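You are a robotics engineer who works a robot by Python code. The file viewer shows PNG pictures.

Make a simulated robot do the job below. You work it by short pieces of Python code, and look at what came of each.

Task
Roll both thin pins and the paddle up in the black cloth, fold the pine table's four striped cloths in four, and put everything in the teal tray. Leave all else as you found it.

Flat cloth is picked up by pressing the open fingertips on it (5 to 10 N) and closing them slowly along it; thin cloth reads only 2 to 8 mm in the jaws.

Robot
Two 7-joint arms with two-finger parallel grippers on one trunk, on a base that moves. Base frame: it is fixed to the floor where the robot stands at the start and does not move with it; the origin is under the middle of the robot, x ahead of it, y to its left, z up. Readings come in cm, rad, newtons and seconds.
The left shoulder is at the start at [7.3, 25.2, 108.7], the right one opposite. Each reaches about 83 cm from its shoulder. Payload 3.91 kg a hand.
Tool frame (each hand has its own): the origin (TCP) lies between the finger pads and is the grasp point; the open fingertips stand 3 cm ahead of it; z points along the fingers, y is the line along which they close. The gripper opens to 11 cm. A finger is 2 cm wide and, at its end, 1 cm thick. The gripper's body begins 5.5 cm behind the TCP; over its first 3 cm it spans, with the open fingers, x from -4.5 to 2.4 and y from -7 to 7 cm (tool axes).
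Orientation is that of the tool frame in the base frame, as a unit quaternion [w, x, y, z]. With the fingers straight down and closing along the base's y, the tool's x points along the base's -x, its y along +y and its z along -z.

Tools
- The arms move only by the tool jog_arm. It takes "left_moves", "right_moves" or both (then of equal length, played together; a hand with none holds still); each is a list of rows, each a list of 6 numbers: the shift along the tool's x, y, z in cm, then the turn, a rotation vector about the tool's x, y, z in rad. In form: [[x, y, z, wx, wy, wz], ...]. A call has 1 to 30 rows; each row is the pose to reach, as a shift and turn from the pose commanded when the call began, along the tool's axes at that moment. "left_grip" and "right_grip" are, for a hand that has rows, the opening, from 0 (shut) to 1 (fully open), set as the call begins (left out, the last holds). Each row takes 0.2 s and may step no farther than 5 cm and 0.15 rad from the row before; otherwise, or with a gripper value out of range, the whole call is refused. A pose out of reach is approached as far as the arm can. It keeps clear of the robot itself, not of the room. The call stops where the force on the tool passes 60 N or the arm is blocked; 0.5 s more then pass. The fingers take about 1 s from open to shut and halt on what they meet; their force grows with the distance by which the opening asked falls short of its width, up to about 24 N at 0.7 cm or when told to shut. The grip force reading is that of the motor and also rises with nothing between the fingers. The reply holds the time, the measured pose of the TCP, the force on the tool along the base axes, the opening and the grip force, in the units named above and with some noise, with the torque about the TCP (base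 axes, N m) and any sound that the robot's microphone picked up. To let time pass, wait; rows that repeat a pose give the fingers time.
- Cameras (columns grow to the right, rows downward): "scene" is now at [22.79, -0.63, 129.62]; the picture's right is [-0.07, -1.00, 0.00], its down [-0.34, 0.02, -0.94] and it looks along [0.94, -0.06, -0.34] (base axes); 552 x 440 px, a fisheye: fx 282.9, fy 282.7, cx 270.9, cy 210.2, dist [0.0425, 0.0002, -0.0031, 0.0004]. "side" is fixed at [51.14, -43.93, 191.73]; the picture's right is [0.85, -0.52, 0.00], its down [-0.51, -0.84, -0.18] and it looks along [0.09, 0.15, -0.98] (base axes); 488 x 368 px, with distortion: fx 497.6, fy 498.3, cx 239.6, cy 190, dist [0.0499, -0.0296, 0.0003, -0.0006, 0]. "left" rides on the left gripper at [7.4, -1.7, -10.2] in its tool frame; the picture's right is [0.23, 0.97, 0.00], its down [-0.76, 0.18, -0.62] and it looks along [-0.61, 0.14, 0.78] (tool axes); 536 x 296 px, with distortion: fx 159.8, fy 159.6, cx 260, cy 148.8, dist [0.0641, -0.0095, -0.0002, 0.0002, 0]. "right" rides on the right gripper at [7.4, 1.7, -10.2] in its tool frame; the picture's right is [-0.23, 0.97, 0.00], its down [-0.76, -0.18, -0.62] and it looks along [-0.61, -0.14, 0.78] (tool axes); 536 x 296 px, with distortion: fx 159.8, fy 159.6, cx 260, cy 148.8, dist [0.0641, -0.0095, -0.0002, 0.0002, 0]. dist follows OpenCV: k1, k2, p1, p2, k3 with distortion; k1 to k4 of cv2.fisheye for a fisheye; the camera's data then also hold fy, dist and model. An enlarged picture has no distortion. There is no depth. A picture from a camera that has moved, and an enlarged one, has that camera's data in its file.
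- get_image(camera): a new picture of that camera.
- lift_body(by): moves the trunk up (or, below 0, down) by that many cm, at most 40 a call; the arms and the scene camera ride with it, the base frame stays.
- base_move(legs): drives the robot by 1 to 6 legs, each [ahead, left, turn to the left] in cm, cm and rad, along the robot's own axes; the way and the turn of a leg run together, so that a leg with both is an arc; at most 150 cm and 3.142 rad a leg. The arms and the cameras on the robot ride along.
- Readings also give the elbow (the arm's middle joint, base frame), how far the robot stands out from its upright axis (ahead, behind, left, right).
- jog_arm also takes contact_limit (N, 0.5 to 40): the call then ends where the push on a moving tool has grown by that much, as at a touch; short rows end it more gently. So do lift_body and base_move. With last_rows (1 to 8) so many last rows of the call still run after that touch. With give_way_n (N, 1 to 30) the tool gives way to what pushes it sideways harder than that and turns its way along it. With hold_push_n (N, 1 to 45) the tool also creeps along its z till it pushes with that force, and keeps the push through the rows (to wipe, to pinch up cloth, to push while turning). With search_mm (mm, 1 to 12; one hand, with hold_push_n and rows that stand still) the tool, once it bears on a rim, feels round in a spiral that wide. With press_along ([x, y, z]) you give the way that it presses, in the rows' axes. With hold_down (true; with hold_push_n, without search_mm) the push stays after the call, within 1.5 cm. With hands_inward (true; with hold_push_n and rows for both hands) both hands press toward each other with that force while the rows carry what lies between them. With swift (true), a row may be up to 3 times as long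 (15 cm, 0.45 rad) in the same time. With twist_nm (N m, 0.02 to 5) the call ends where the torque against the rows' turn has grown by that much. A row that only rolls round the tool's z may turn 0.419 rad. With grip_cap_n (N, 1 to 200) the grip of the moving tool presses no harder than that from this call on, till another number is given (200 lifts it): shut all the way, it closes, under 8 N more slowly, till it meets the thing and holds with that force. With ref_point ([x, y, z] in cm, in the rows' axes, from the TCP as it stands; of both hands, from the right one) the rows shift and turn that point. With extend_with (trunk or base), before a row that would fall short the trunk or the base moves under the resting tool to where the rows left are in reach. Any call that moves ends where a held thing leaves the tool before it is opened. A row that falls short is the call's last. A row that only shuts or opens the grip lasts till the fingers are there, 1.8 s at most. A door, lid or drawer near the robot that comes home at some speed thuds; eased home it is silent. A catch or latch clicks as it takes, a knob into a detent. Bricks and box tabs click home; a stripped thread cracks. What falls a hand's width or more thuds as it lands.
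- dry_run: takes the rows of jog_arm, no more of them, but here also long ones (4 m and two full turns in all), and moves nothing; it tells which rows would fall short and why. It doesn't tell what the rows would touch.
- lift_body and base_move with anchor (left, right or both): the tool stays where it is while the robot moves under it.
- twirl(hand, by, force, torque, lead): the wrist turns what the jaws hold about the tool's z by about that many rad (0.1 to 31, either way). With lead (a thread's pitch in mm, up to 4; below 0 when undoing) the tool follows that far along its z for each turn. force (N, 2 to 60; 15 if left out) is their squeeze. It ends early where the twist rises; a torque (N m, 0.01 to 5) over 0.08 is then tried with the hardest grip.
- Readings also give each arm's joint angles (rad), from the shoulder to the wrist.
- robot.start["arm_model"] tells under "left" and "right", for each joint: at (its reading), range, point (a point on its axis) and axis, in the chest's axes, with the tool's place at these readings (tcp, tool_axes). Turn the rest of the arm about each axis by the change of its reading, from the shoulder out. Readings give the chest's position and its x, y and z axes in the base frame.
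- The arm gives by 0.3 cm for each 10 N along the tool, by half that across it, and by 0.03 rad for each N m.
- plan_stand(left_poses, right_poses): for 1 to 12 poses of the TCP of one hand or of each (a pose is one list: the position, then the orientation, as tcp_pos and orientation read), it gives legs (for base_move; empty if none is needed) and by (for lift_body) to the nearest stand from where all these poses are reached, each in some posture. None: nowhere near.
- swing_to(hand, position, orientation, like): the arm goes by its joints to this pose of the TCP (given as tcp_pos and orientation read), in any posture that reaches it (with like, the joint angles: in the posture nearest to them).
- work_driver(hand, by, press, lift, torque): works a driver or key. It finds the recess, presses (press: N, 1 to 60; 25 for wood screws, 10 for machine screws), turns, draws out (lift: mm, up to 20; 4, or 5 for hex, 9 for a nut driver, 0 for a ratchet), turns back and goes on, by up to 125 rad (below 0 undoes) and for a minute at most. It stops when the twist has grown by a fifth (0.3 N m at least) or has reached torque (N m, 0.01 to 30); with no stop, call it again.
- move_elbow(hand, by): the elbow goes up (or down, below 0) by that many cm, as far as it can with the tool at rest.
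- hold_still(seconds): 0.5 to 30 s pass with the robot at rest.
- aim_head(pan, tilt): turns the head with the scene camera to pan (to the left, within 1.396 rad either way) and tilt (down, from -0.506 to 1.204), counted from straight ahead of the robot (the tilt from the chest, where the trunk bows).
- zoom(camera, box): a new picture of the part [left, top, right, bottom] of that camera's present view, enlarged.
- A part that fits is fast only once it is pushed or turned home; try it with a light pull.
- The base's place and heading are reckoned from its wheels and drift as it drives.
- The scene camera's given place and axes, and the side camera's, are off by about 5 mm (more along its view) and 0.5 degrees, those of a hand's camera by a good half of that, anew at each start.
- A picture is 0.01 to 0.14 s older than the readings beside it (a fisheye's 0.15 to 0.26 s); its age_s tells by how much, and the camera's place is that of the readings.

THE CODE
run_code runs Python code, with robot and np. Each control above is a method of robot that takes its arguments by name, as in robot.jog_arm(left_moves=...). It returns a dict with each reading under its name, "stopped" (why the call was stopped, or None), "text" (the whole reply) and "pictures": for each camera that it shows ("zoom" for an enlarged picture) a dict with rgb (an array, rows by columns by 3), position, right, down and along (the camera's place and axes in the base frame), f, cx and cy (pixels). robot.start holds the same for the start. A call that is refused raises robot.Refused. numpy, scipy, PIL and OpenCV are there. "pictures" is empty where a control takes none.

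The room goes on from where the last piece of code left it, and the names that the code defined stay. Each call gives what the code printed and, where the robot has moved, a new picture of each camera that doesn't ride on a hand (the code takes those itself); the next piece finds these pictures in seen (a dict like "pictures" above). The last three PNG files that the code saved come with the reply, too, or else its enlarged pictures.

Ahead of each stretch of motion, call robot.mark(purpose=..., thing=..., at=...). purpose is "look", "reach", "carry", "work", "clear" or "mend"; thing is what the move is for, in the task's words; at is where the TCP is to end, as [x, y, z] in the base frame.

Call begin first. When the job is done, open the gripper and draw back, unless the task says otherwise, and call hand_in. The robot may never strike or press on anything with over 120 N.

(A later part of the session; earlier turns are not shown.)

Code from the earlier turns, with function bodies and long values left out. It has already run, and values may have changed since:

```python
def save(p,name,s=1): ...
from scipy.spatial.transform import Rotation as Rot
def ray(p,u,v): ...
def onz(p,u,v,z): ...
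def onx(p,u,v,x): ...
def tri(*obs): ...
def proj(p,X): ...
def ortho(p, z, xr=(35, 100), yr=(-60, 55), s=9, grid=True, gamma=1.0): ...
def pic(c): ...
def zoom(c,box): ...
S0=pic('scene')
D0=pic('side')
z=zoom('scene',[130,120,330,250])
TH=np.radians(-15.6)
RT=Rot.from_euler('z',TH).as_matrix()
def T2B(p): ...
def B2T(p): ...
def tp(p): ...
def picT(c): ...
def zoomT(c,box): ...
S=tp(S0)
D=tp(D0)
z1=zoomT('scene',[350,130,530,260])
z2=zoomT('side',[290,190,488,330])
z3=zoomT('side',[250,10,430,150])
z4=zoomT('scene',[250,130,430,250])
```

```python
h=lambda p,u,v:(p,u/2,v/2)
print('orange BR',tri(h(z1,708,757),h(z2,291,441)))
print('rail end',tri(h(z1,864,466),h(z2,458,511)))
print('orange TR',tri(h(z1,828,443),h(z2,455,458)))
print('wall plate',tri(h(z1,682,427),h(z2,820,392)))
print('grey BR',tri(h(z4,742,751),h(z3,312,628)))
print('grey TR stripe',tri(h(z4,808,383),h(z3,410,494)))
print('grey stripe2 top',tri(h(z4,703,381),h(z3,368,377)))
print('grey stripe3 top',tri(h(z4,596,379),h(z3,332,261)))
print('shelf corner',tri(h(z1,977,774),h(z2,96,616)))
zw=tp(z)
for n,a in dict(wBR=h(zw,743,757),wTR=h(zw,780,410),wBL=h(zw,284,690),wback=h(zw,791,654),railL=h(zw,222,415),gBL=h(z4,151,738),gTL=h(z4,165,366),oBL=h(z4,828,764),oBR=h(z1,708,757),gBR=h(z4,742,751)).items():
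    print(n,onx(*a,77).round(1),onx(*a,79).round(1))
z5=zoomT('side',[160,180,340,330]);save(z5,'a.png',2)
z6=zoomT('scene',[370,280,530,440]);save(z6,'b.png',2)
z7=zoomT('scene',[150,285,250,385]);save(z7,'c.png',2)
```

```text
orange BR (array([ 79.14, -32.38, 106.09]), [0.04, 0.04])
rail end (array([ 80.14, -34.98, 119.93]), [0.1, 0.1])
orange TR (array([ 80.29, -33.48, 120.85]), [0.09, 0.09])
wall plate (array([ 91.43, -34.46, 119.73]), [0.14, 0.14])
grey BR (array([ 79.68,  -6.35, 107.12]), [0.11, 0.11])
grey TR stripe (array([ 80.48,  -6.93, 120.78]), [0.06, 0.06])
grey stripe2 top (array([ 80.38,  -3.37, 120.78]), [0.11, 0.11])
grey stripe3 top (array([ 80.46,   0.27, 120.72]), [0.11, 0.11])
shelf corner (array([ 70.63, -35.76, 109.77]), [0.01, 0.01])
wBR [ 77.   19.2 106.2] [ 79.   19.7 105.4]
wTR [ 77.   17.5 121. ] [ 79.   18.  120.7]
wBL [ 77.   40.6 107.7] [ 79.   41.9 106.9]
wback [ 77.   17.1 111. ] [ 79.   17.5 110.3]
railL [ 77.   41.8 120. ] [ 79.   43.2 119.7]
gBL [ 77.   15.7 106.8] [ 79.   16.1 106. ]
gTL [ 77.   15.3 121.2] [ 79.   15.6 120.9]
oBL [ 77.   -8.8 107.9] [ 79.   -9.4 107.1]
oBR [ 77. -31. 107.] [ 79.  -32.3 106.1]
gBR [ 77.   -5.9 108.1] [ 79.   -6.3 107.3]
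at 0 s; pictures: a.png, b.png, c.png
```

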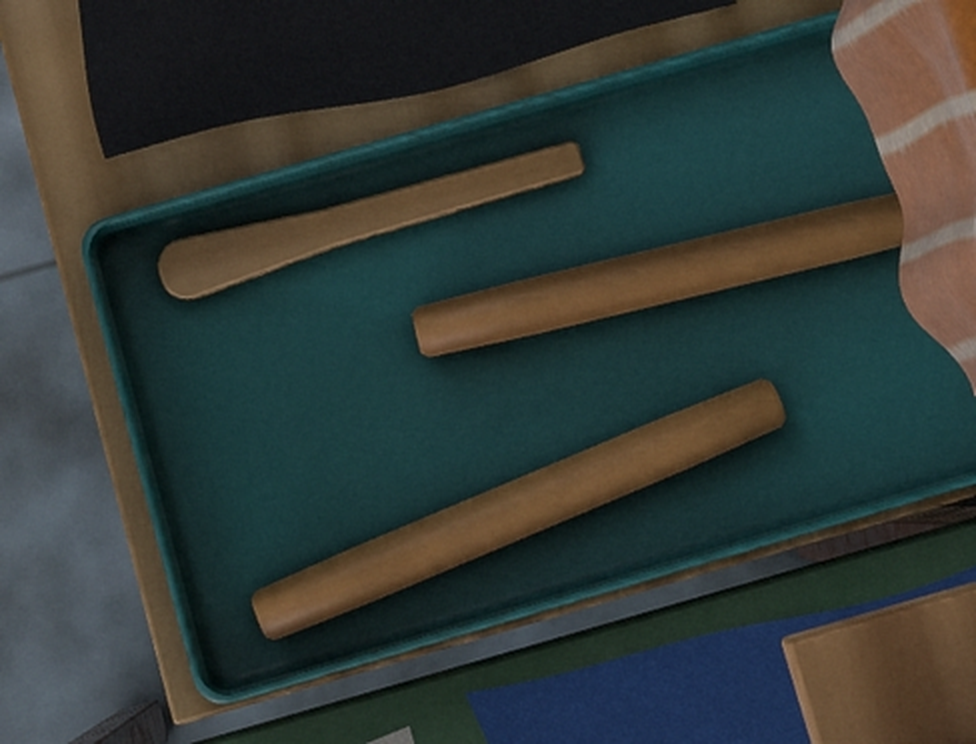

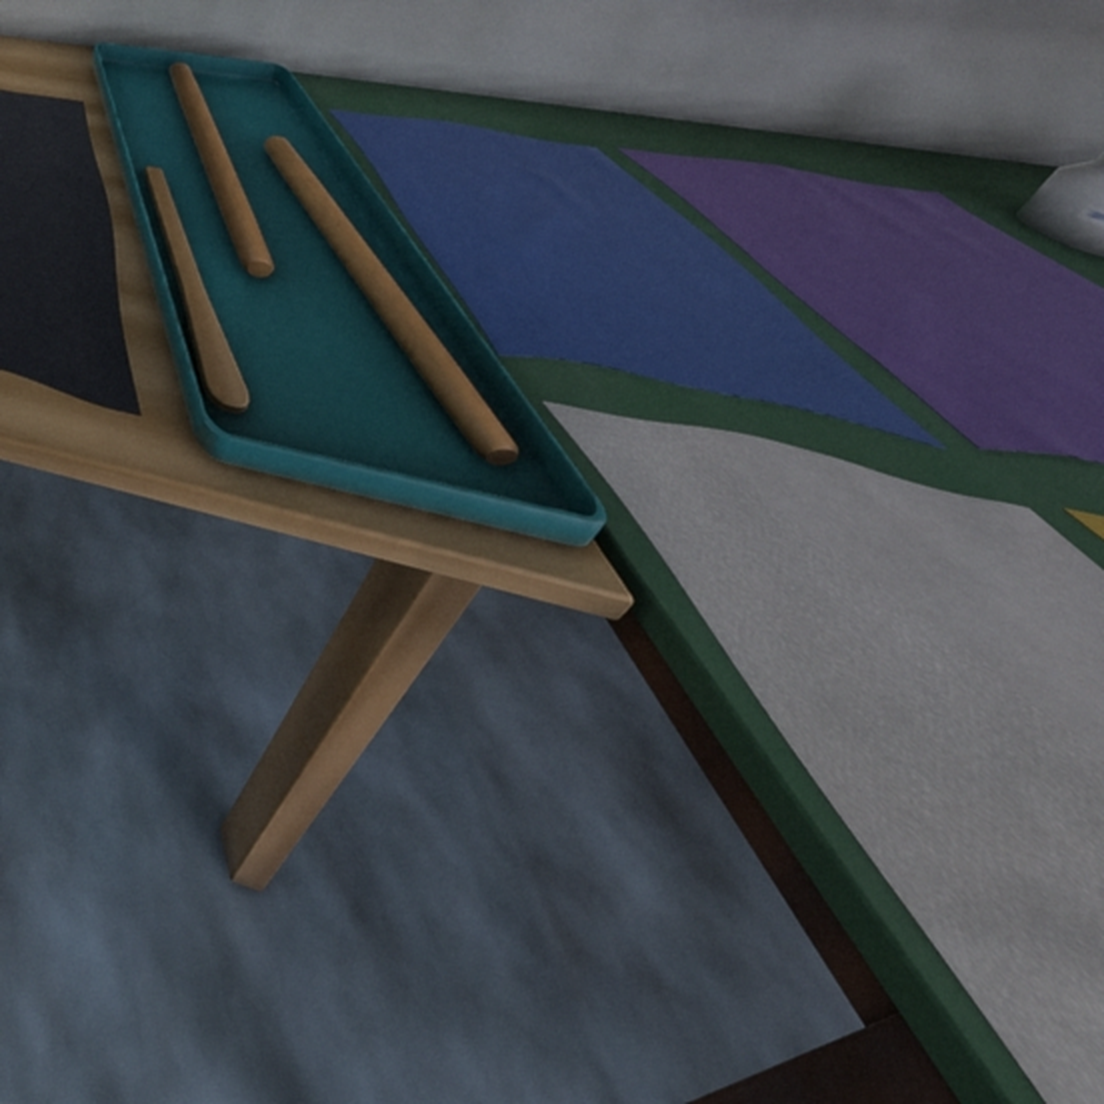

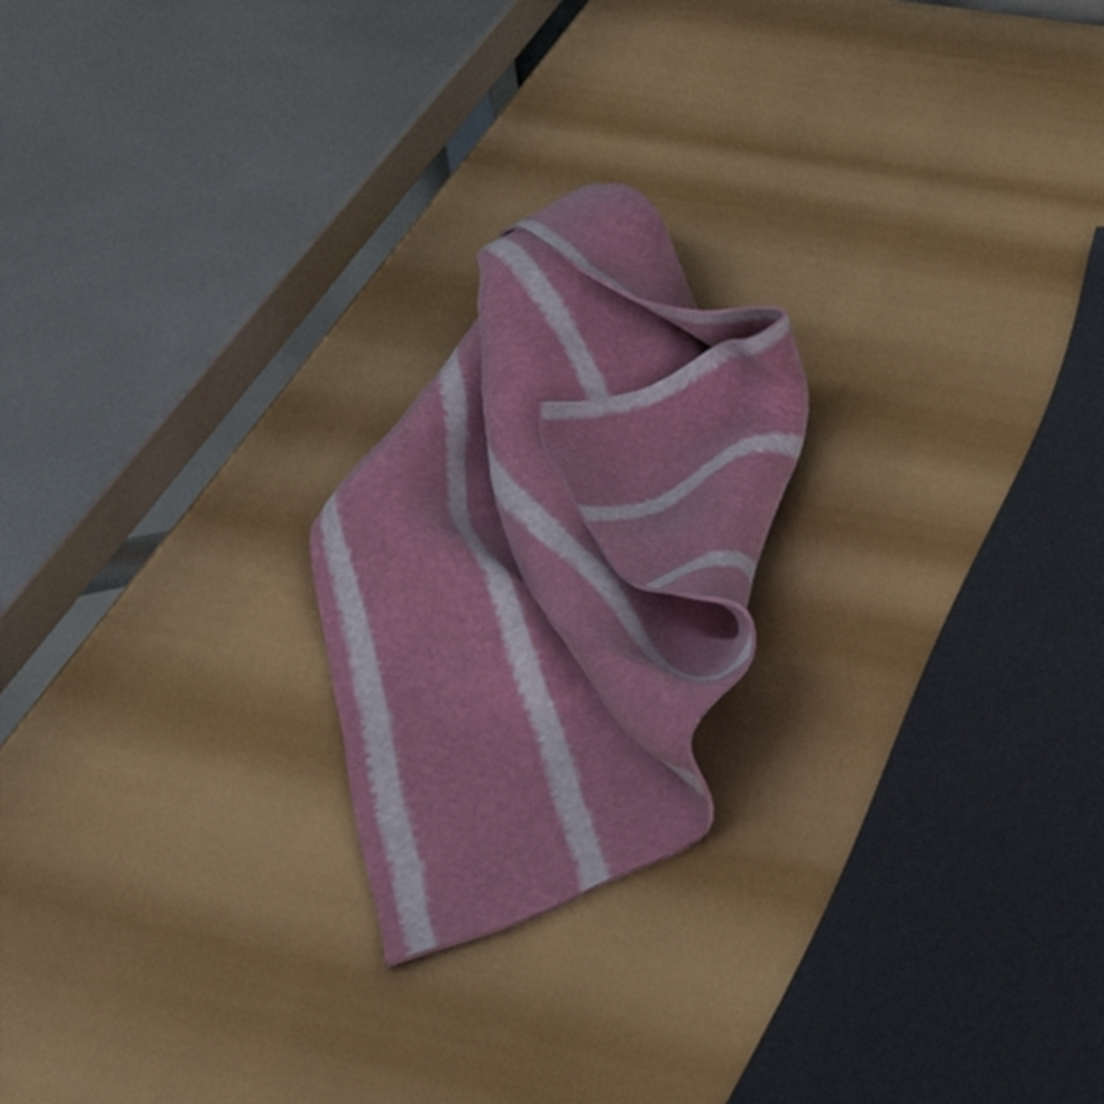

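```python
z8=zoomT('side',[0,150,200,368]);save(z8,'a.png',2)
print('pin A near',tri(h(z5,421,333),h(z6,260,267)))
print('pin B near',tri(h(z5,262,616),h(z6,502,453)))
print('pin B far',tri(h(z5,776,402),h(z6,275,146)))
print('paddle far L',tri(h(z5,575,142),h(z6,146,168)))
print('paddle far R',tri(h(z5,584,172),h(z6,162,168)))
print('paddle near',tri(h(z5,160,273),h(z6,234,408)))
print('tray NL',tri(h(z5,90,232),h(z6,200,425)))
print('tray NR',tri(h(z5,210,698),h(z6,603,520)))
print('table NR',tri(h(z5,175,722),h(z6,632,600)))
print('cloth NR',tri(h(z5,105,157),h(z6,140,414)))
print('pinA far',onz(*h(z6,180,70),79.6),'tray FL',onz(*h(z6,97,46),80.6),'tray FR',onz(*h(z6,284,67),80.6))
save(ortho(z5,79.5,(45,88),(-38,-8),22),'b.png')
print(onz(D,75,280,0),onz(D,50,230,0))
```

```text
pin A near (array([ 62.43, -21.17,  79.94]), [0.1, 0.1])
pin B near (array([ 52.37, -31.14,  80.08]), [0.06, 0.06])
pin B far (array([ 76.9 , -28.44,  79.49]), [0.09, 0.09])
paddle far L (array([ 71.58, -14.7 ,  79.19]), [0.12, 0.12])
paddle far R (array([ 71.57, -16.15,  79.52]), [0.09, 0.09])
paddle near (array([ 51.79, -15.37,  79.54]), [0.16, 0.16])
tray NL (array([ 49.51, -12.61,  80.59]), [0.15, 0.15])
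tray NR (array([ 49.42, -33.81,  81.02]), [0.01, 0.01])
table NR (array([ 47.38, -34.5 ,  78.29]), [0.0, 0.0])
cloth NR (array([50.67, -9.33, 78.44]), [0.08, 0.08])
pinA far [ 86.93635376 -22.35504796  79.6       ] tray FL [ 88.1946584  -12.91585309  80.6       ] tray FR [ 88.76476979 -34.18933005  80.6       ]
[  1.63660362 -10.95794807   0.        ] [-3.48505147 10.09044409  0.        ]
at 0 s; pictures: a.png, b.png
```

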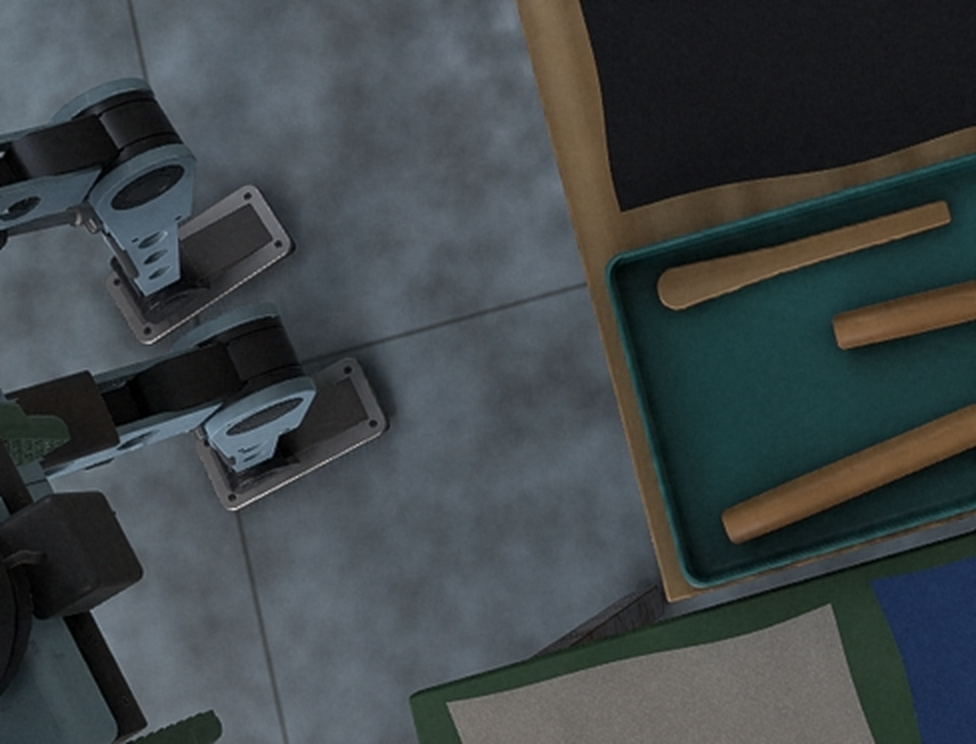

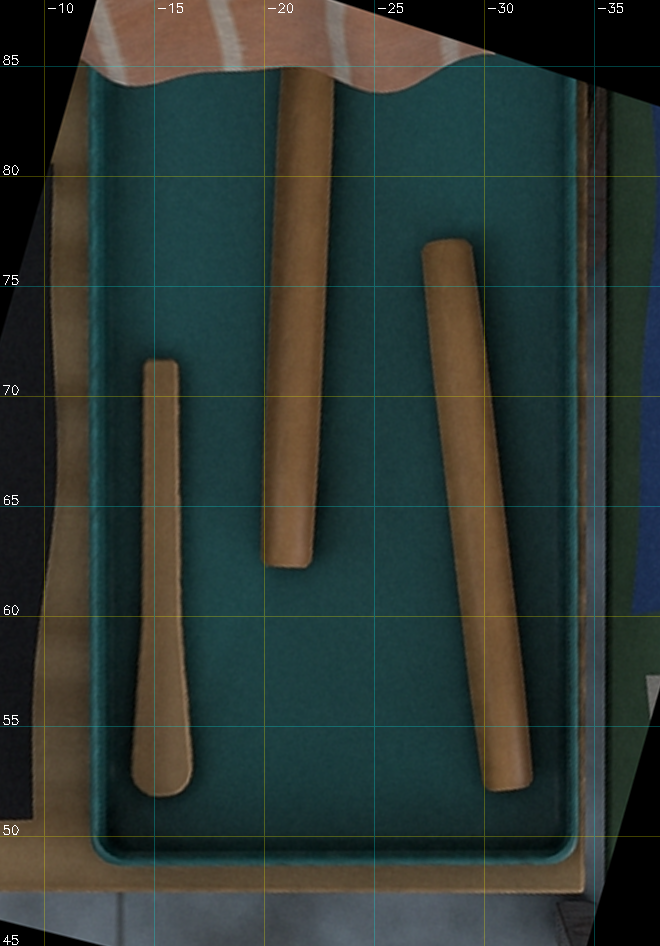

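```python
from scipy.optimize import least_squares
AM=robot.start['arm_model']
def fk(hand,q,full=False):
    m=AM[hand];R=np.eye(3);t=np.zeros(3);pts=[]
    for i in range(7):
        a=np.array(m['axis'][i]);a=a/np.linalg.norm(a);p=np.array(m['point'][i])
        pts.append(R@p+t)
        Ri=Rot.from_rotvec(a*(q[i]-m['at'][i])).as_matrix()
        t=R@(p-Ri@p)+t;R=R@Ri
    P=R@np.array(m['tcp'])+t;A=R@np.array(m['tool_axes']).T
    return (P,A,np.array(pts)) if full else (P,A)
st=robot.start
C0=np.array(st['chest position']);CA0=np.array(st['chest axes']).T
def quat2R(q): return Rot.from_quat([q[1],q[2],q[3],q[0]]).as_matrix()
def R2quat(R): 
    q=Rot.from_matrix(R).as_quat(); return [float(q[3]),float(q[0]),float(q[1]),float(q[2])]
for hnd in('left','right'):
    P,A,pts=fk(hnd,st[hnd+'_joint angles'],True)
    print(hnd,(CA0@P+C0).round(1),st[hnd+'_tcp_pos'],(CA0@A).round(2).tolist(),(pts@CA0.T+C0).round(1).tolist())
    P,A,pts=fk(hnd,np.zeros(7),True);print(' zero',P.round(1),A.round(2).tolist(),pts.round(1).tolist())
RD=np.array([[-1,0,0],[0,1,0],[0,0,-1.]])
def rx(d): return Rot.from_euler('x',d,degrees=True).as_matrix()
def ry(d): return Rot.from_euler('y',d,degrees=True).as_matrix()
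def rz(d): return Rot.from_euler('z',d,degrees=True).as_matrix()
def ori(yaw=0,pitch=0,roll=0):
    # yaw about vertical, then roll about table u (fingers toward +v), then pitch (fingers toward +u)
    return ry(-pitch)@rx(roll)@rz(yaw)@RD
def ik(hand,P,R,C,CA,q0,ez=None,w=0.02):
    lo=np.array(AM[hand]['range'])[:,0];hi=np.array(AM[hand]['range'])[:,1];mid=(lo+hi)/2
    def f(q):
        p,A,pts=fk(hand,q,True)
        e=[(CA@p+C-P),20*Rot.from_matrix(R.T@CA@A).as_rotvec(),w*10*((q-mid)/(hi-lo)*2)**3]
        if ez is not None: e.append([0.02*((CA@pts[3]+C)[2]-ez)])
        return np.concatenate(e)
    s=least_squares(f,np.clip(q0,lo+1e-3,hi-1e-3),bounds=(lo,hi))
    p,A,pts=fk(hand,s.x,True)
    return s.x,float(np.linalg.norm(s.fun[:6])),pts@CA.T+C
print('green table corner',onz(D,110,353,78))
np.set_printoptions(suppress=True,precision=2,linewidth=160)
Cb=C0+np.array([16,2,0])
tests={'right':[((72,-22,81),ori(0,15)),((64,-30,81),ori(0,15)),((60,7,81),ori(90)),((52,-2,81),ori(90,0)),((80,-2,81),ori(90,0)),((79,-5,107),ori(90,140)),((70,-5,107),ori(90,90)),((52,-5,81),ori(90,55)),((79,-31,107),ori(90,140)),((79,20,107),ori(90,140))],
 'left':[((52,16,81),ori(-90,0)),((80,16,81),ori(-90,0)),((79,14,107),ori(-90,140)),((70,14,107),ori(-90,90)),((52,14,81),ori(-90,55)),((79,-12,107),ori(-90,140)),((79,40,107),ori(-90,140)),((60,14,81),ori(0,0)),((56,33,81),ori(-45,0))]}
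rng=np.random.default_rng(0)
for hnd in tests:
    print(hnd,'cam side',tests[hnd][3][1][:,0])
    for P,R in tests[hnd]:
        out=[]
        for sg in(1,-1):
            q0=np.array([0.8,0.6,0,1.3,0,sg*1.0,0])
            q,e,pts=ik(hnd,np.array(P,float),R,Cb,CA0,q0,ez=100)
            out.append(f'{q} e{e:.1f} el{pts[3].round(0)}')
        print(P,*out,sep=' | ')
```

```text
left [ 36.7  -3.  128.5] [36.72, -2.97, 128.5] [[-1.0, -0.0, -0.01], [-0.0, 1.0, 0.01], [0.01, 0.01, -1.0]] [[7.3, 18.2, 108.7], [7.3, 25.2, 108.7], [14.3, 25.5, 115.7], [30.4, 23.3, 132.8], [33.9, 15.6, 138.7], [36.8, -3.1, 147.5], [36.8, -3.0, 142.0]]
 zero [  2.   25.2 -83. ] [[-1.0, -0.0, 0.0], [-0.0, 1.0, 0.0], [-0.0, 0.0, -1.0]] [[2.0, 18.2, 0.0], [2.0, 25.2, 0.0], [2.0, 25.2, -10.0], [5.0, 25.2, -33.3], [2.0, 25.2, -43.1], [2.0, 25.2, -64.0], [2.0, 25.2, -69.5]]
right [ 26.  -34.3 131.1] [25.98, -34.31, 131.16] [[-1.0, -0.0, 0.01], [-0.0, 1.0, 0.0], [-0.01, 0.0, -1.0]] [[7.3, -18.2, 108.7], [7.3, -25.2, 108.7], [4.9, -31.6, 116.0], [1.5, -45.5, 134.6], [9.0, -43.1, 141.2], [25.8, -34.4, 150.2], [25.8, -34.3, 144.6]]
 zero [  2.  -25.2 -83. ] [[-1.0, 0.0, -0.0], [0.0, 1.0, 0.0], [0.0, 0.0, -1.0]] [[2.0, -18.2, 0.0], [2.0, -25.2, 0.0], [2.0, -25.2, -10.0], [5.0, -25.2, -33.3], [2.0, -25.2, -43.1], [2.0, -25.2, -64.0], [2.0, -25.2, -69.5]]
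green table corner [ 29.81993317 -35.4534999   78.        ]
right cam side [-0. -1.  0.]
(72, -22, 81) | [ 1.75  0.81 -1.37  1.79  1.1  -1.41  0.97] e0.0 el[ 47. -45. 100.] | [ 1.75  0.81 -1.37  1.79  1.1  -1.41  0.97] e0.0 el[ 47. -45. 100.]
(64, -30, 81) | [ 1.52  1.14 -1.18  2.08  1.09 -1.4   0.92] e0.0 el[ 38. -52. 101.] | [ 1.52  1.14 -1.18  2.08  1.09 -1.4   0.92] e0.0 el[ 38. -52. 101.]
(60, 7, 81) | [ 1.87  0.1  -1.57  1.63  1.34 -1.56 -0.04] e0.0 el[ 56. -24. 101.] | [ 1.87  0.1  -1.57  1.63  1.34 -1.56 -0.04] e0.0 el[ 56. -24. 101.]
(52, -2, 81) | [ 1.87  0.38 -1.62  2.12  1.31 -1.57  0.17] e0.0 el[ 54. -33. 101.] | [ 1.87  0.38 -1.62  2.12  1.31 -1.57  0.17] e0.0 el[ 54. -33. 101.]
(80, -2, 81) | [ 1.86  0.03 -1.35  0.81  1.25 -1.56 -0.81] e0.0 el[ 56. -21. 101.] | [ 1.86  0.03 -1.35  0.81  1.25 -1.56 -0.81] e0.0 el[ 56. -21. 101.]
(79, -5, 107) | [ 1.79  0.37 -1.63  1.55  1.92  1.48 -2.76] e0.0 el[ 54. -32.  98.] | [ 1.78  0.37 -1.61  1.55 -1.23 -1.47  0.37] e0.0 el[ 54. -32.  98.]
(70, -5, 107) | [ 1.78  0.44 -1.31  2.25 -0.21 -1.74 -0.27] e0.0 el[ 53. -35.  99.] | [ 1.78  0.44 -1.31  2.25 -0.21 -1.74 -0.27] e0.0 el[ 53. -35.  99.]
(52, -5, 81) | [-0.12 -0.4  -0.62  2.43 -0.76 -0.96 -1.51] e0.0 el[ 7. -9. 83.] | [-0.12 -0.4  -0.62  2.43 -0.76 -0.96 -1.51] e0.0 el[ 7. -9. 83.]
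(79, -31, 107) | [ 1.61  0.96 -1.38  1.69  1.74  1.23 -2.34] e0.0 el[ 42. -49.  99.] | [ 1.62  0.96 -1.39  1.69 -1.4  -1.24  0.81] e0.0 el[ 42. -49.  99.]
(79, 20, 107) | [ 1.75 -0.4  -1.57  0.71  1.88  1.39 -2.71] e1.0 el[51. -7. 98.] | [ 1.75 -0.4  -1.57  0.71 -1.26 -1.39  0.43] e1.0 el[51. -7. 98.]
left cam side [-0.  1. -0.]
(52, 16, 81) | [ 1.82  0.71 -1.57  2.29  1.28 -1.57  0.  ] e0.0 el[ 49.  47. 101.] | [ 1.82  0.71 -1.57  2.29  1.28 -1.57  0.  ] e0.0 el[ 49.  47. 101.]
(80, 16, 81) | [ 1.85  0.3  -1.36  1.05  1.3  -1.56 -0.85] e0.0 el[ 55.  34. 101.] | [ 1.85  0.3  -1.36  1.05  1.3  -1.56 -0.85] e0.0 el[ 55.  34. 101.]
(79, 14, 107) | [ 1.77  0.5  -1.6   1.63  1.9   1.45 -2.72] e0.0 el[52. 41. 99.] | [ 1.77  0.5  -1.59  1.63 -1.25 -1.44  0.42] e0.0 el[52. 41. 98.]
(70, 14, 107) | [ 1.75  0.61 -1.27  2.33 -0.17 -1.66 -0.26] e0.0 el[51. 44. 99.] | [ 1.75  0.61 -1.27  2.33 -0.17 -1.66 -0.26] e0.0 el[51. 44. 99.]
(52, 14, 81) | [-0.13 -0.4  -0.46  2.51 -0.56 -0.96 -1.66] e0.5 el[ 7. 13. 83.] | [ 1.83  0.43 -2.15  2.51  0.07 -1.99  0.55] e0.5 el[53. 39. 99.]
(79, -12, 107) | [ 1.75 -0.29 -1.56  0.86  1.88  1.43 -2.74] e0.0 el[52. 15. 98.] | [ 1.76 -0.29 -1.58  0.85 -1.24 -1.44  0.41] e0.0 el[52. 15. 98.]
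(79, 40, 107) | [ 1.55  1.04 -1.3   1.64  1.68  1.18 -2.2 ] e0.0 el[40. 54. 99.] | [ 1.56  1.04 -1.32  1.64 -1.46 -1.19  0.94] e0.0 el[40. 54. 99.]
(60, 14, 81) | [ 1.83  0.6  -1.52  1.99  1.32 -1.57  1.38] e0.0 el[ 51.  44. 101.] | [ 1.83  0.6  -1.52  1.99  1.32 -1.57  1.38] e0.0 el[ 51.  44. 101.]
(56, 33, 81) | [-0.98  1.96  1.21  2.2   1.4  -1.31  0.25] e0.0 el[ 38.  57. 108.] | [ 1.52  1.18 -1.19  2.2   1.3  -1.56  0.2 ] e0.0 el[ 37.  57. 101.]
at 0 s; pictures: none, as the robot has not moved
```

```python
STAND=np.array([13.5,3,0])
def jpath(hand,qa,qb,C,CA,n=9):
    out=[]
    for s in np.linspace(0,1,n):
        p,A,pts=fk(hand,np.array(qa)*(1-s)+np.array(qb)*s,True)
        out.append(np.r_[CA@p+C,(CA@pts[5]+C),(CA@pts[3]+C)])
    return np.array(out)
# ready poses in robot frame (table frame minus stand)
Pr=np.array([54,-29,100.])-STAND; Rr=ori(6,15)
qr,e,_=ik('right',Pr,Rr,C0,CA0,[1.5,1.1,-1.2,2,1.1,-1.4,.9],ez=108);print(qr,e)
print(jpath('right',st['right_joint angles'],qr,C0,CA0).round(0))
Pl=np.array([58,34,98.])-STAND; Rl=ori(-90,10)
ql,e,_=ik('left',Pl,Rl,C0,CA0,[1.8,.7,-1.5,2,1.3,-1.5,0],ez=108);print(ql,e)
print(jpath('left',st['left_joint angles'],ql,C0,CA0).round(0))
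print(T2B(STAND))
```

```text
[ 2.05  1.29 -1.15  2.34  1.59 -1.72  0.92] 0.002426794933683282
[[ 26. -34. 131.  26. -34. 150.   2. -45. 135.]
 [ 30. -31. 131.  25. -42. 146.  -0. -49. 130.]
 [ 34. -31. 135.  25. -47. 141.  -1. -53. 126.]
 [ 38. -35. 139.  26. -50. 135.  -0. -55. 121.]
 [ 43. -41. 138.  29. -50. 130.   2. -57. 116.]
 [ 49. -44. 130.  31. -48. 126.   5. -58. 113.]
 [ 52. -41. 118.  34. -44. 122.  10. -59. 110.]
 [ 49. -35. 107.  35. -38. 120.  14. -58. 109.]
 [ 41. -32. 100.  36. -32. 118.  19. -56. 109.]]
[ 2.09  1.17 -1.28  2.17  1.57 -1.71 -0.58] 0.0016406568033333153
[[ 37.  -3. 129.  37.  -3. 148.  30.  23. 133.]
 [ 41.   1. 126.  40.   2. 145.  33.  28. 130.]
 [ 44.   6. 123.  43.   7. 142.  34.  33. 127.]
 [ 46.  10. 119.  45.  12. 138.  35.  37. 124.]
 [ 48.  15. 115.  47.  17. 134.  34.  42. 120.]
 [ 49.  19. 110.  47.  21. 129.  33.  46. 117.]
 [ 48.  23. 106.  46.  25. 125.  30.  49. 114.]
 [ 47.  27. 102.  44.  28. 121.  27.  52. 111.]
 [ 45.  31.  98.  41.  31. 117.  23.  55. 109.]]
[13.81 -0.74  0.  ]
at 0 s; pictures: none, as the robot has not moved
```

```python
LAST={}
def upd(r):
    for k,v in r.items():
        if k not in('pictures',): LAST[k]=v
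    return r
def pose(hand):
    return B2T(LAST[hand+'_tcp_pos']), RT.T@quat2R(LAST[hand+'_orientation'])
def tip(hand):
    P,R=pose(hand);return P+3*R[:,2]
def show(r=None,hands=('left','right')):
    if r is not None: print('t',r['time'],'stopped:',r['stopped'])
    for hd in hands:
        P,R=pose(hd)
        print(hd,'tip',tip(hd),'z',R[:,2],'y',R[:,1],'F',B2T(LAST[hd+'_wrist_force']).round(1),'w',LAST[hd+'_width'],'g',LAST[hd+'_grip_force'],'el',B2T(LAST[hd+'_elbow']).round(0),'q',np.array(LAST[hd+'_joint angles']))
def mark(purpose,thing,at): robot.mark(purpose=purpose,thing=thing,at=[float(x) for x in T2B(at)])
upd(robot.start)
robot.mark(purpose='reach',thing='thin pin',at=Pr.tolist())
try:
    r=upd(robot.swing_to(hand='right',position=Pr.tolist(),orientation=R2quat(Rr),like=qr.tolist()));print(r['text'])
    robot.mark(purpose='reach',thing='black cloth',at=Pl.tolist())
    r=upd(robot.swing_to(hand='left',position=Pl.tolist(),orientation=R2quat(Rl),like=ql.tolist()));show(r)
except robot.Refused as e: print('refused',e)
```

```text
time: 6.2
left_tcp_pos: [36.71, -2.97, 128.51]
left_orientation: [-0.002, 0.0, 1.0, 0.004]
left_wrist_force: [-0.2, -0.2, 0.2]
left_moment: [0.02, -0.03, 0.01]
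left_width: 11.01
left_grip_force: 0.0
left_joint angles: [2.89, 0.031, -1.356, 1.196, 2.288, -2.011, 1.419]
left_elbow: [30.4, 23.32, 132.8]
right_tcp_pos: [40.44, -32.05, 99.96]
right_orientation: [0.131, -0.049, 0.99, -0.006]
right_wrist_force: [0.1, -0.1, -0.1]
right_moment: [0.01, 0.02, 0.01]
right_width: 11.01
right_grip_force: 0.1
right_joint angles: [1.948, 1.285, -1.037, 2.34, 1.578, -1.742, 0.927]
right_elbow: [19.31, -56.4, 108.41]
trunk travel left (down, up): [-35.1, 16.4]
robot x, y, heading: [0.12, 0.11, -0.003]
stands out: [44.0, 31.0, 31.0, 64.0]
chest position: [5.55, -0.01, 109.82]
chest axes: [[0.8607, 0.0, -0.5091], [0.0, 1.0, 0.0001], [0.5091, -0.0001, 0.8607]]
head pan, tilt: [-0.066, 0.351]
t 9.5 stopped: None
left tip [35.07 41.95 95.  ] z [ 0.17  0.05 -0.99] y [0.95 0.26 0.17] F [ 0.1 -0.1  0.2] w 11.01 g 0.0 el [  8.  59. 109.] q [ 2.06  1.17 -1.24  2.17  1.57 -1.72 -0.59]
right tip [ 48.35 -19.73  97.09] z [ 0.25  0.07 -0.97] y [-0.36  0.93 -0.02] F [ 0.2 -0.  -0.2] w 11.01 g 0.0 el [ 34. -49. 109.] q [ 1.99  1.29 -1.07  2.34  1.59 -1.74  0.93]
at 9 s; pictures: scene, side
```

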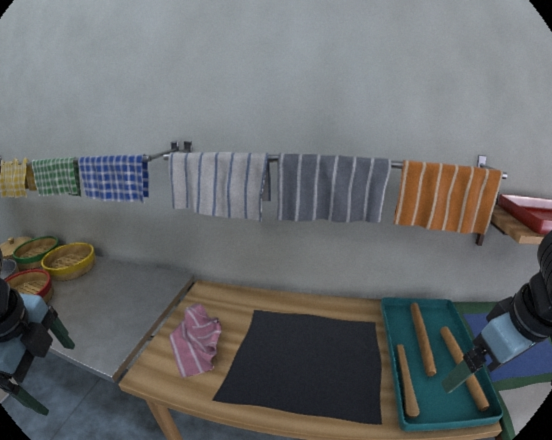

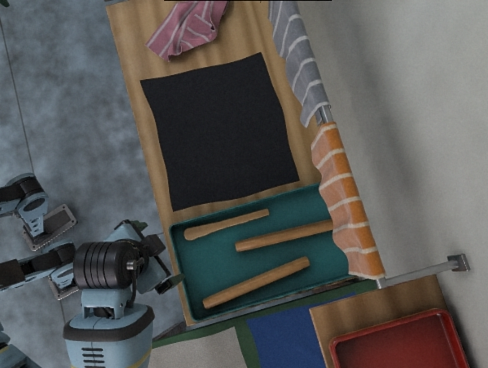

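```python
S1=picT('scene'); ZW1=zoomT('scene',[160,130,290,240]); ZP1=zoomT('scene',[150,285,250,385]); ZG1=zoomT('scene',[265,130,405,240]);ZO1=zoomT('scene',[385,140,525,250])
mark('reach','thin pin',[54,-29,100])
r=upd(robot.base_move(legs=[[13.7,1.0,float(TH+0.003)]]));show(r);print(r['robot x, y, heading'],B2T(r['robot x, y, heading'][:2]+[0]))
r=upd(robot.aim_head(pan=0,tilt=0.85));print(r['head pan, tilt'],r['chest position'])
S2=picT('scene');print(S2['position'],S2['along'])
save(ortho(S2,78.2,(40,100),(-45,55),10),'a.png');save(picT('right'),'b.png',2);save(ZW1,'c.png',1.5)
```

```text
t 11.1 stopped: None
left tip [58.5  33.77 94.99] z [ 0.17 -0.   -0.99] y [ 0.99 -0.    0.17] F [ 0.2 -0.   0.2] w 11.01 g 0.1 el [ 36.  58. 109.] q [ 2.06  1.17 -1.24  2.17  1.57 -1.72 -0.59]
right tip [ 54.66 -29.21  97.07] z [ 0.26  0.   -0.97] y [-0.1   0.99 -0.02] F [ 0.5  0.  -0.3] w 11.01 g 0.1 el [ 33. -54. 109.] q [ 1.99  1.29 -1.07  2.34  1.59 -1.74  0.93]
[13.33, -1.04, -0.275] [13.12  2.58  0.  ]
[-0.002, 0.852] [19.1, -2.37, 109.57]
[ 34.65   2.81 124.99] [ 0.66 -0.   -0.75]
at 12 s; pictures: scene, side, a.png, b.png, c.png
```

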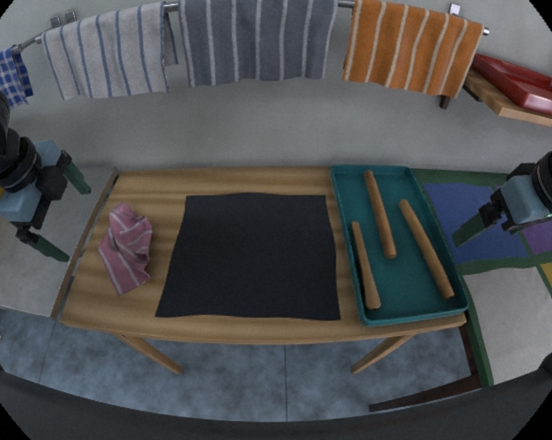

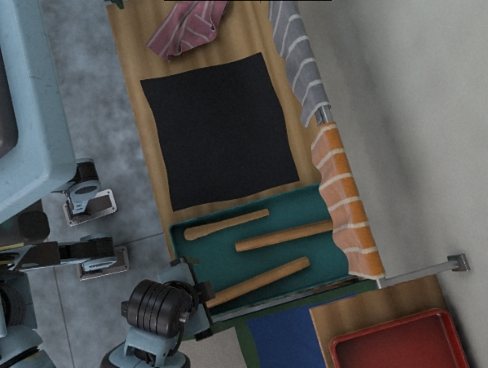

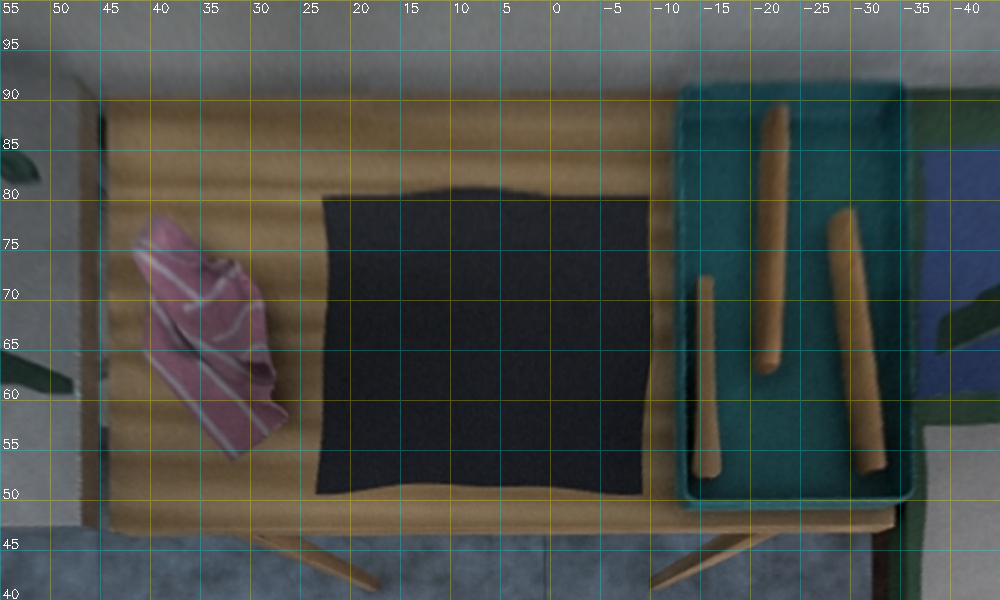

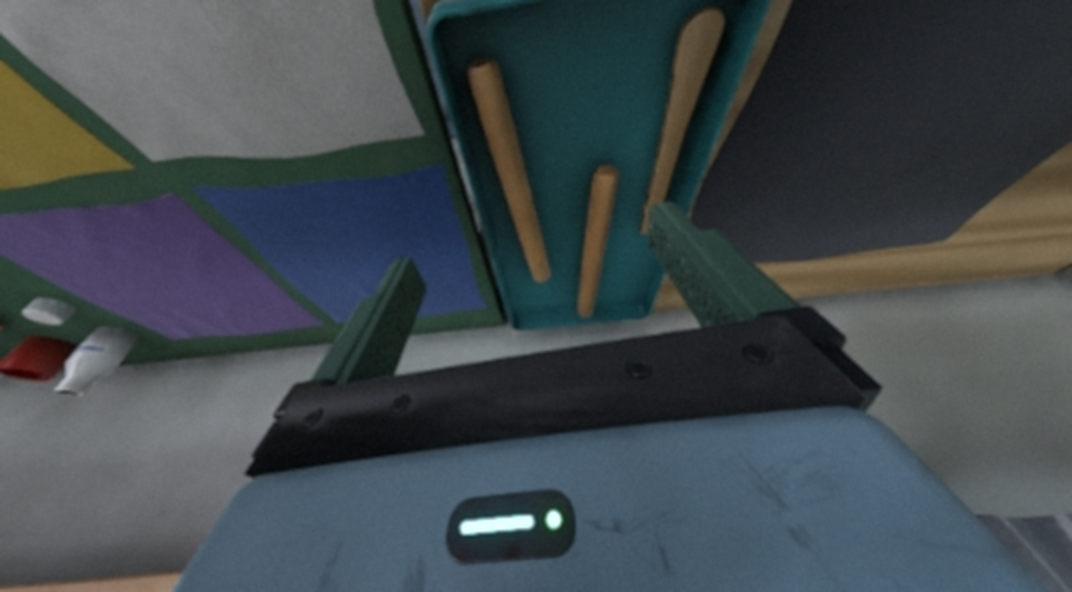

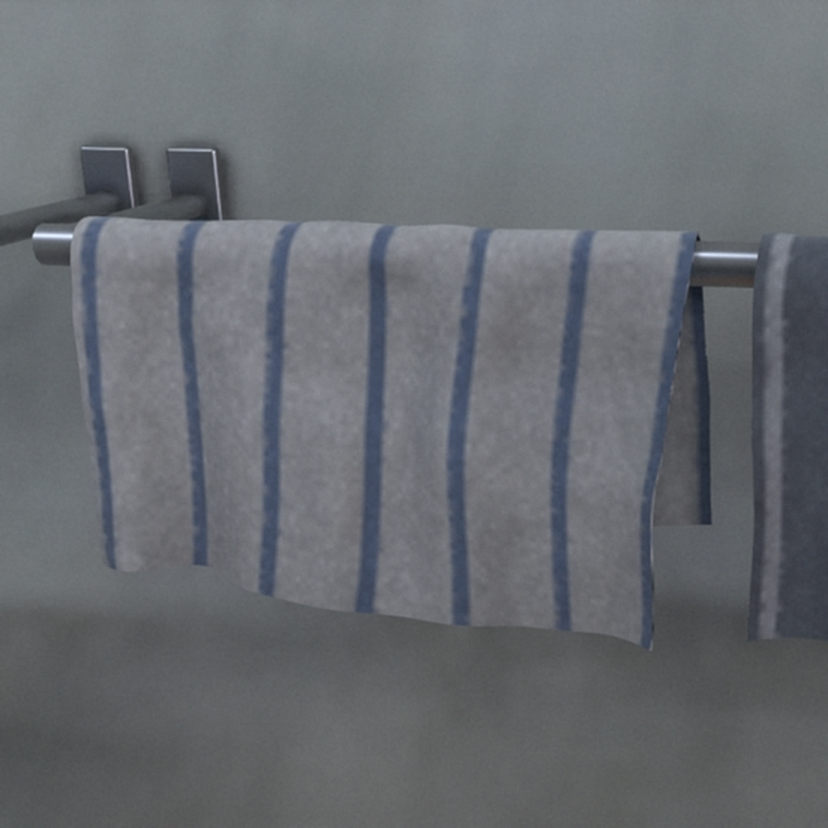

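```python
from scipy.interpolate import CubicSpline, PchipInterpolator
from scipy.spatial.transform import Slerp
CMD={}
def cur(hand):
    P,R=pose(hand)
    if hand in CMD:
        Pc,Rc=CMD[hand]
        if np.linalg.norm(Pc-P)<0.6 and Rot.from_matrix(Rc.T@R).magnitude()<0.04: return Pc,Rc
    return P,R
def ctip(hand):
    P,R=cur(hand);return P+3*R[:,2],R
def plan(paths,v=3.5,w=0.12,n=None,ease=True,hold=0):
    # paths: hand -> list of (tip,R); same number of waypoints for both hands
    W={h:[ctip(h)]+[(np.array(p,float),R) for p,R in ps] for h,ps in paths.items()}
    m=len(next(iter(W.values())))
    seg=np.zeros(m-1)
    for h,ws in W.items():
        for i in range(m-1):
            d=np.linalg.norm(ws[i+1][0]-ws[i][0])/v; a=Rot.from_matrix(ws[i][1].T@ws[i+1][1]).magnitude()/w
            seg[i]=max(seg[i],d,a,1e-3)
    s=np.r_[0,np.cumsum(seg)]
    N=n or max(1,int(np.ceil(s[-1]+(1.5 if ease and s[-1]>1 else 0))))
    while True:
        wts=np.ones(N)
        if ease and N>=3: wts[0]=wts[-1]=0.45
        if ease and N>=6: wts[1]=wts[-2]=0.8
        ts=np.cumsum(wts)/wts.sum()*s[-1]; ts[-1]=s[-1]; ts=np.minimum(ts,s[-1])
        out={};ok=True
        for h,ws in W.items():
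            Ps=PchipInterpolator(s,np.array([x[0] for x in ws]))(ts) if m>2 else np.array([ws[0][0]+(ws[1][0]-ws[0][0])*t/s[-1] for t in ts])
            Rs=Slerp(s,Rot.from_matrix([x[1] for x in ws]))(ts).as_matrix()
            seq=[(Ps[i]-3*Rs[i][:,2],Rs[i]) for i in range(N)]
            pv=cur(h)
            for q in seq:
                if np.linalg.norm(q[0]-pv[0])>4.9 or Rot.from_matrix(pv[1].T@q[1]).magnitude()>0.147: ok=False
                pv=q
            out[h]=seq+[seq[-1]]*hold
        if ok: return out
        N+=1
def rows_of(h,seq):
    P0,R0=cur(h)
    return [[float(x) for x in np.r_[R0.T@(P-P0),Rot.from_matrix(R0.T@R).as_rotvec()]] for P,R in seq]
def run(seqs,lg=None,rg=None,dry=False,quiet=False,**kw):
    N=len(next(iter(seqs.values())));r=None
    for k in range(0,N,30):
        a={h+'_moves':rows_of(h,sq[k:k+30]) for h,sq in seqs.items()}
        if dry: 
            r=robot.dry_run(**a);print(r['text']);return r
        if lg is not None and 'left' in seqs: a['left_grip']=float(np.clip(lg/11,0,1))
        if rg is not None and 'right' in seqs: a['right_grip']=float(np.clip(rg/11,0,1))
        r=upd(robot.jog_arm(**a,**kw))
        for h,sq in seqs.items():
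            if r['stopped'] or 'hold_push_n' in kw: CMD.pop(h,None)
            else: CMD[h]=sq[min(k+30,N)-1]
        if r['stopped']: break
    if not quiet: show(r,tuple(seqs))
    extra=[l for l in r['text'].split('\n') if not l.startswith(('time','left_','right_','trunk','robot x','stands','chest','head'))]
    if extra: print('>>',extra)
    return r
def go(L=None,R=None,lg=None,rg=None,v=3.5,w=0.12,n=None,ease=True,hold=0,**kw):
    paths={}
    if L is not None: paths['left']=L
    if R is not None: paths['right']=R
    return run(plan(paths,v,w,n,ease,hold),lg,rg,**kw)
R1=picT('right')
save(ortho(R1,79.5,(45,92),(-40,-5),20),'a.png')
Z=zoomT('scene',[320,160,480,330]);save(ortho(Z,79.5,(45,92),(-40,-5),20),'b.png')
```

```text
at 12 s; pictures: a.png, b.png
```

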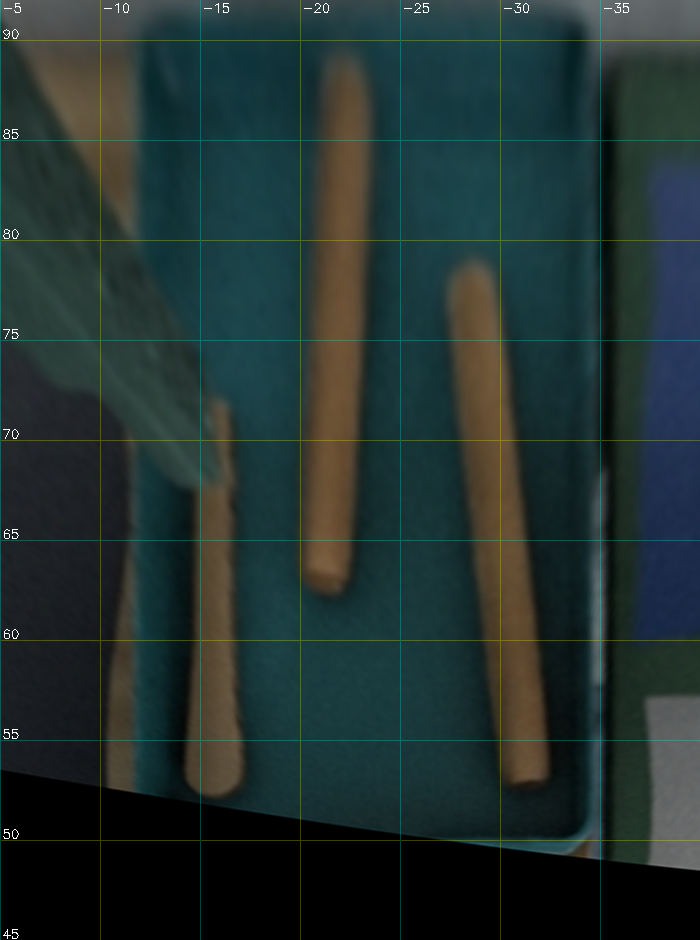

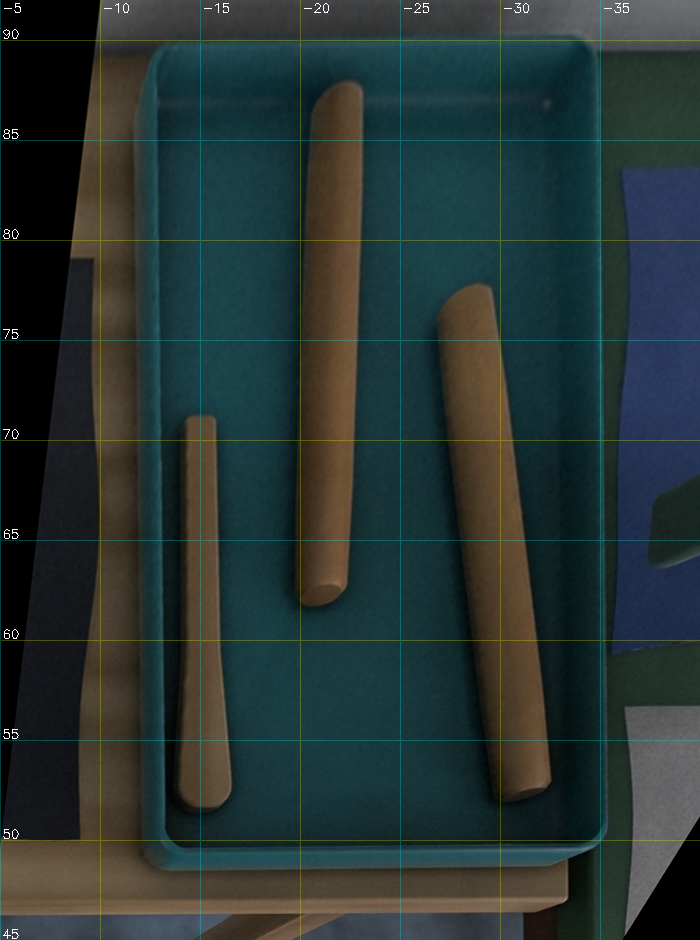

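```python
def ol(yaw,lean=0,pitch=0): return ry(-pitch)@rz(yaw)@ry(-lean)@RD
mark('reach','thin pin',[64.4,-29.6,81.6])
r=go(R=[([62.5,-29.8,88],ol(6.5,15)),([64.6,-29.6,83],ol(6.5,15))],rg=3.8)
R1=picT('right');save(R1,'a.png',2);save(ortho(R1,79.6,(50,85),(-40,-15),24),'b.png')
```

```text
t 14.3 stopped: None
right tip [ 64.54 -29.67  82.94] z [ 0.26  0.02 -0.97] y [-0.11  0.99 -0.01] F [-0.1  0.1 -0.2] w 3.81 g 0.1 el [ 36. -51. 103.] q [ 1.74  1.13 -1.26  2.02  1.24 -1.42  0.75]
>> ["right joints allow a turn about the tool's z of: [2.269, -3.665]"]
at 14 s; pictures: scene, side, a.png, b.png
```

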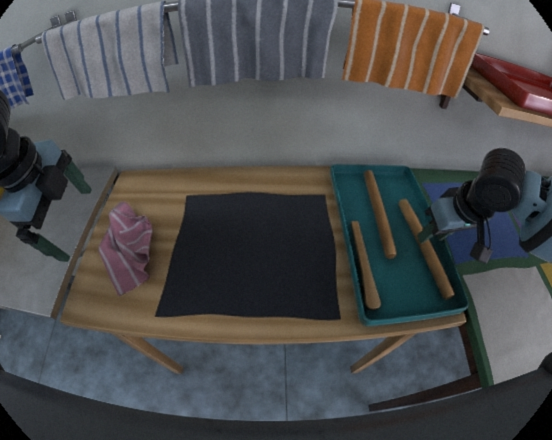

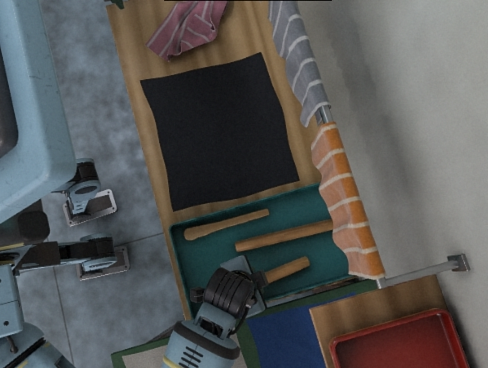

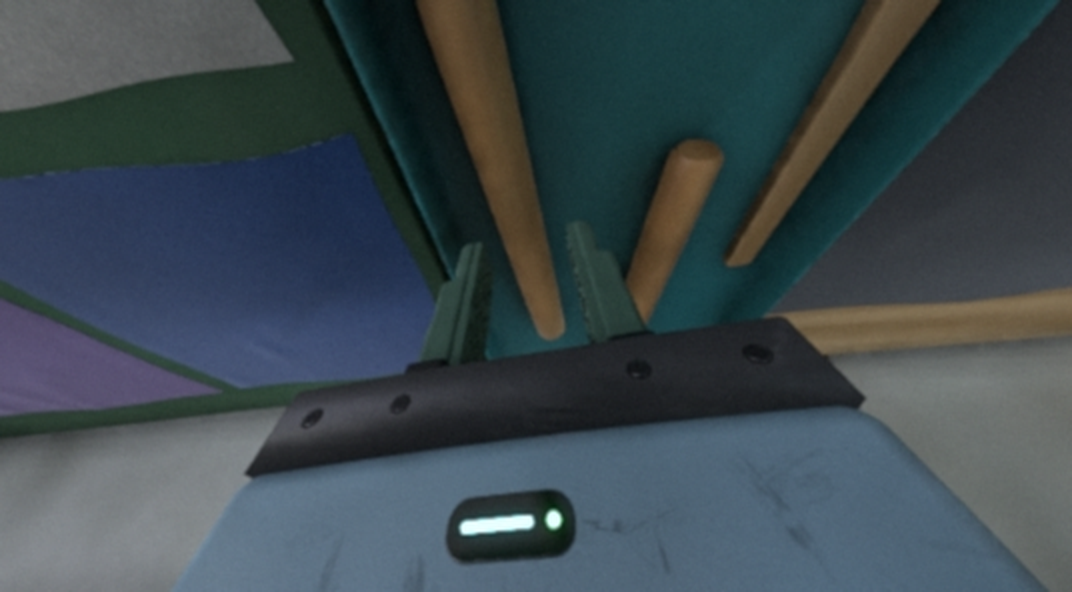

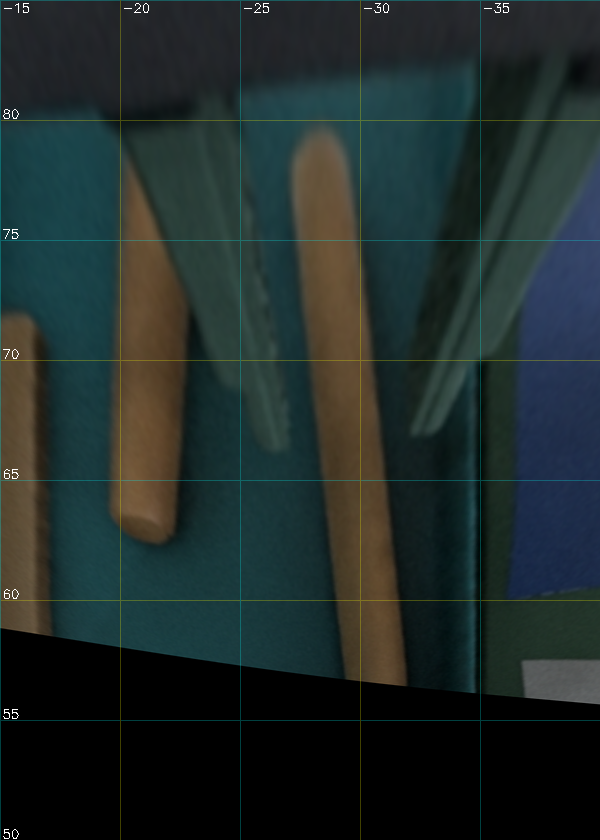

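```python
def down_seq(hands,zfast,zend,step=0.18,xy=None):
    out={}
    n1=max(1,int(np.ceil(max(ctip(h)[0][2]-zfast for h in hands)/0.5)));n2=int(np.ceil((zfast-zend)/step))
    for h in hands:
        t,R=ctip(h);e=t.copy();e[2]=zfast
        if xy is not None: e[:2]=xy[h]
        pts=[t+(e-t)*(i+1)/n1 for i in range(n1)]+[e+[0,0,(zend-zfast)*(i+1)/n2] for i in range(n2)]
        out[h]=[(p-3*R[:,2],R) for p in pts]
    return out
r=run(down_seq(['right'],79.5,77.7,xy={'right':[65.3,-29.6]}),contact_limit=3)
print(r['text'])
```

```text
t 17.3 stopped: stopped in row 13 (right hand): the force on the tool changed by as much as was asked; the commanded pose now lies on the row's line, as far along as the tool got
right tip [ 65.28 -29.64  78.91] z [ 0.26  0.02 -0.97] y [-0.11  0.99 -0.  ] F [ 0.  -0.4  0.4] w 3.81 g 0.0 el [ 37. -51. 102.] q [ 1.66  1.1  -1.29  1.96  1.17 -1.35  0.74]
>> ["right joints allow a turn about the tool's z of: [2.269, -3.84]", "stopped in row 13 (right hand): the force on the tool changed by as much as was asked; the commanded pose now lies on the row's line, as far along as the tool got"]
time: 17.3
left_tcp_pos: [64.91, 16.95, 97.97]
left_orientation: [0.069, 0.795, 0.601, 0.052]
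left_wrist_force: [0.0, -0.1, 0.3]
left_moment: [0.02, 0.02, 0.01]
left_width: 11.01
left_grip_force: 0.2
left_joint angles: [2.059, 1.166, -1.244, 2.168, 1.569, -1.721, -0.586]
left_elbow: [50.69, 45.51, 108.8]
right_tcp_pos: [54.15, -45.96, 81.81]
right_orientation: [0.129, 0.081, 0.988, -0.013]
right_wrist_force: [-0.1, -0.4, 0.4]
right_moment: [0.04, 0.02, 0.0]
right_width: 3.81
right_grip_force: 0.0
right_joint angles: [1.662, 1.105, -1.286, 1.963, 1.166, -1.347, 0.745]
right_elbow: [21.8, -58.9, 101.79]
right joints allow a turn about the tool's z of: [2.269, -3.84]
trunk travel left (down, up): [-35.0, 16.4]
robot x, y, heading: [13.37, -1.04, -0.275]
stands out: [54.0, 31.0, 62.0, 61.0]
chest position: [19.08, -2.36, 109.61]
chest axes: [[0.8275, -0.2325, -0.511], [0.2705, 0.9627, 0.0], [0.492, -0.1382, 0.8596]]
head pan, tilt: [-0.002, 0.852]
stopped in row 13 (right hand): the force on the tool changed by as much as was asked; the commanded pose now lies on the row's line, as far along as the tool got
at 17 s; pictures: scene, side
```

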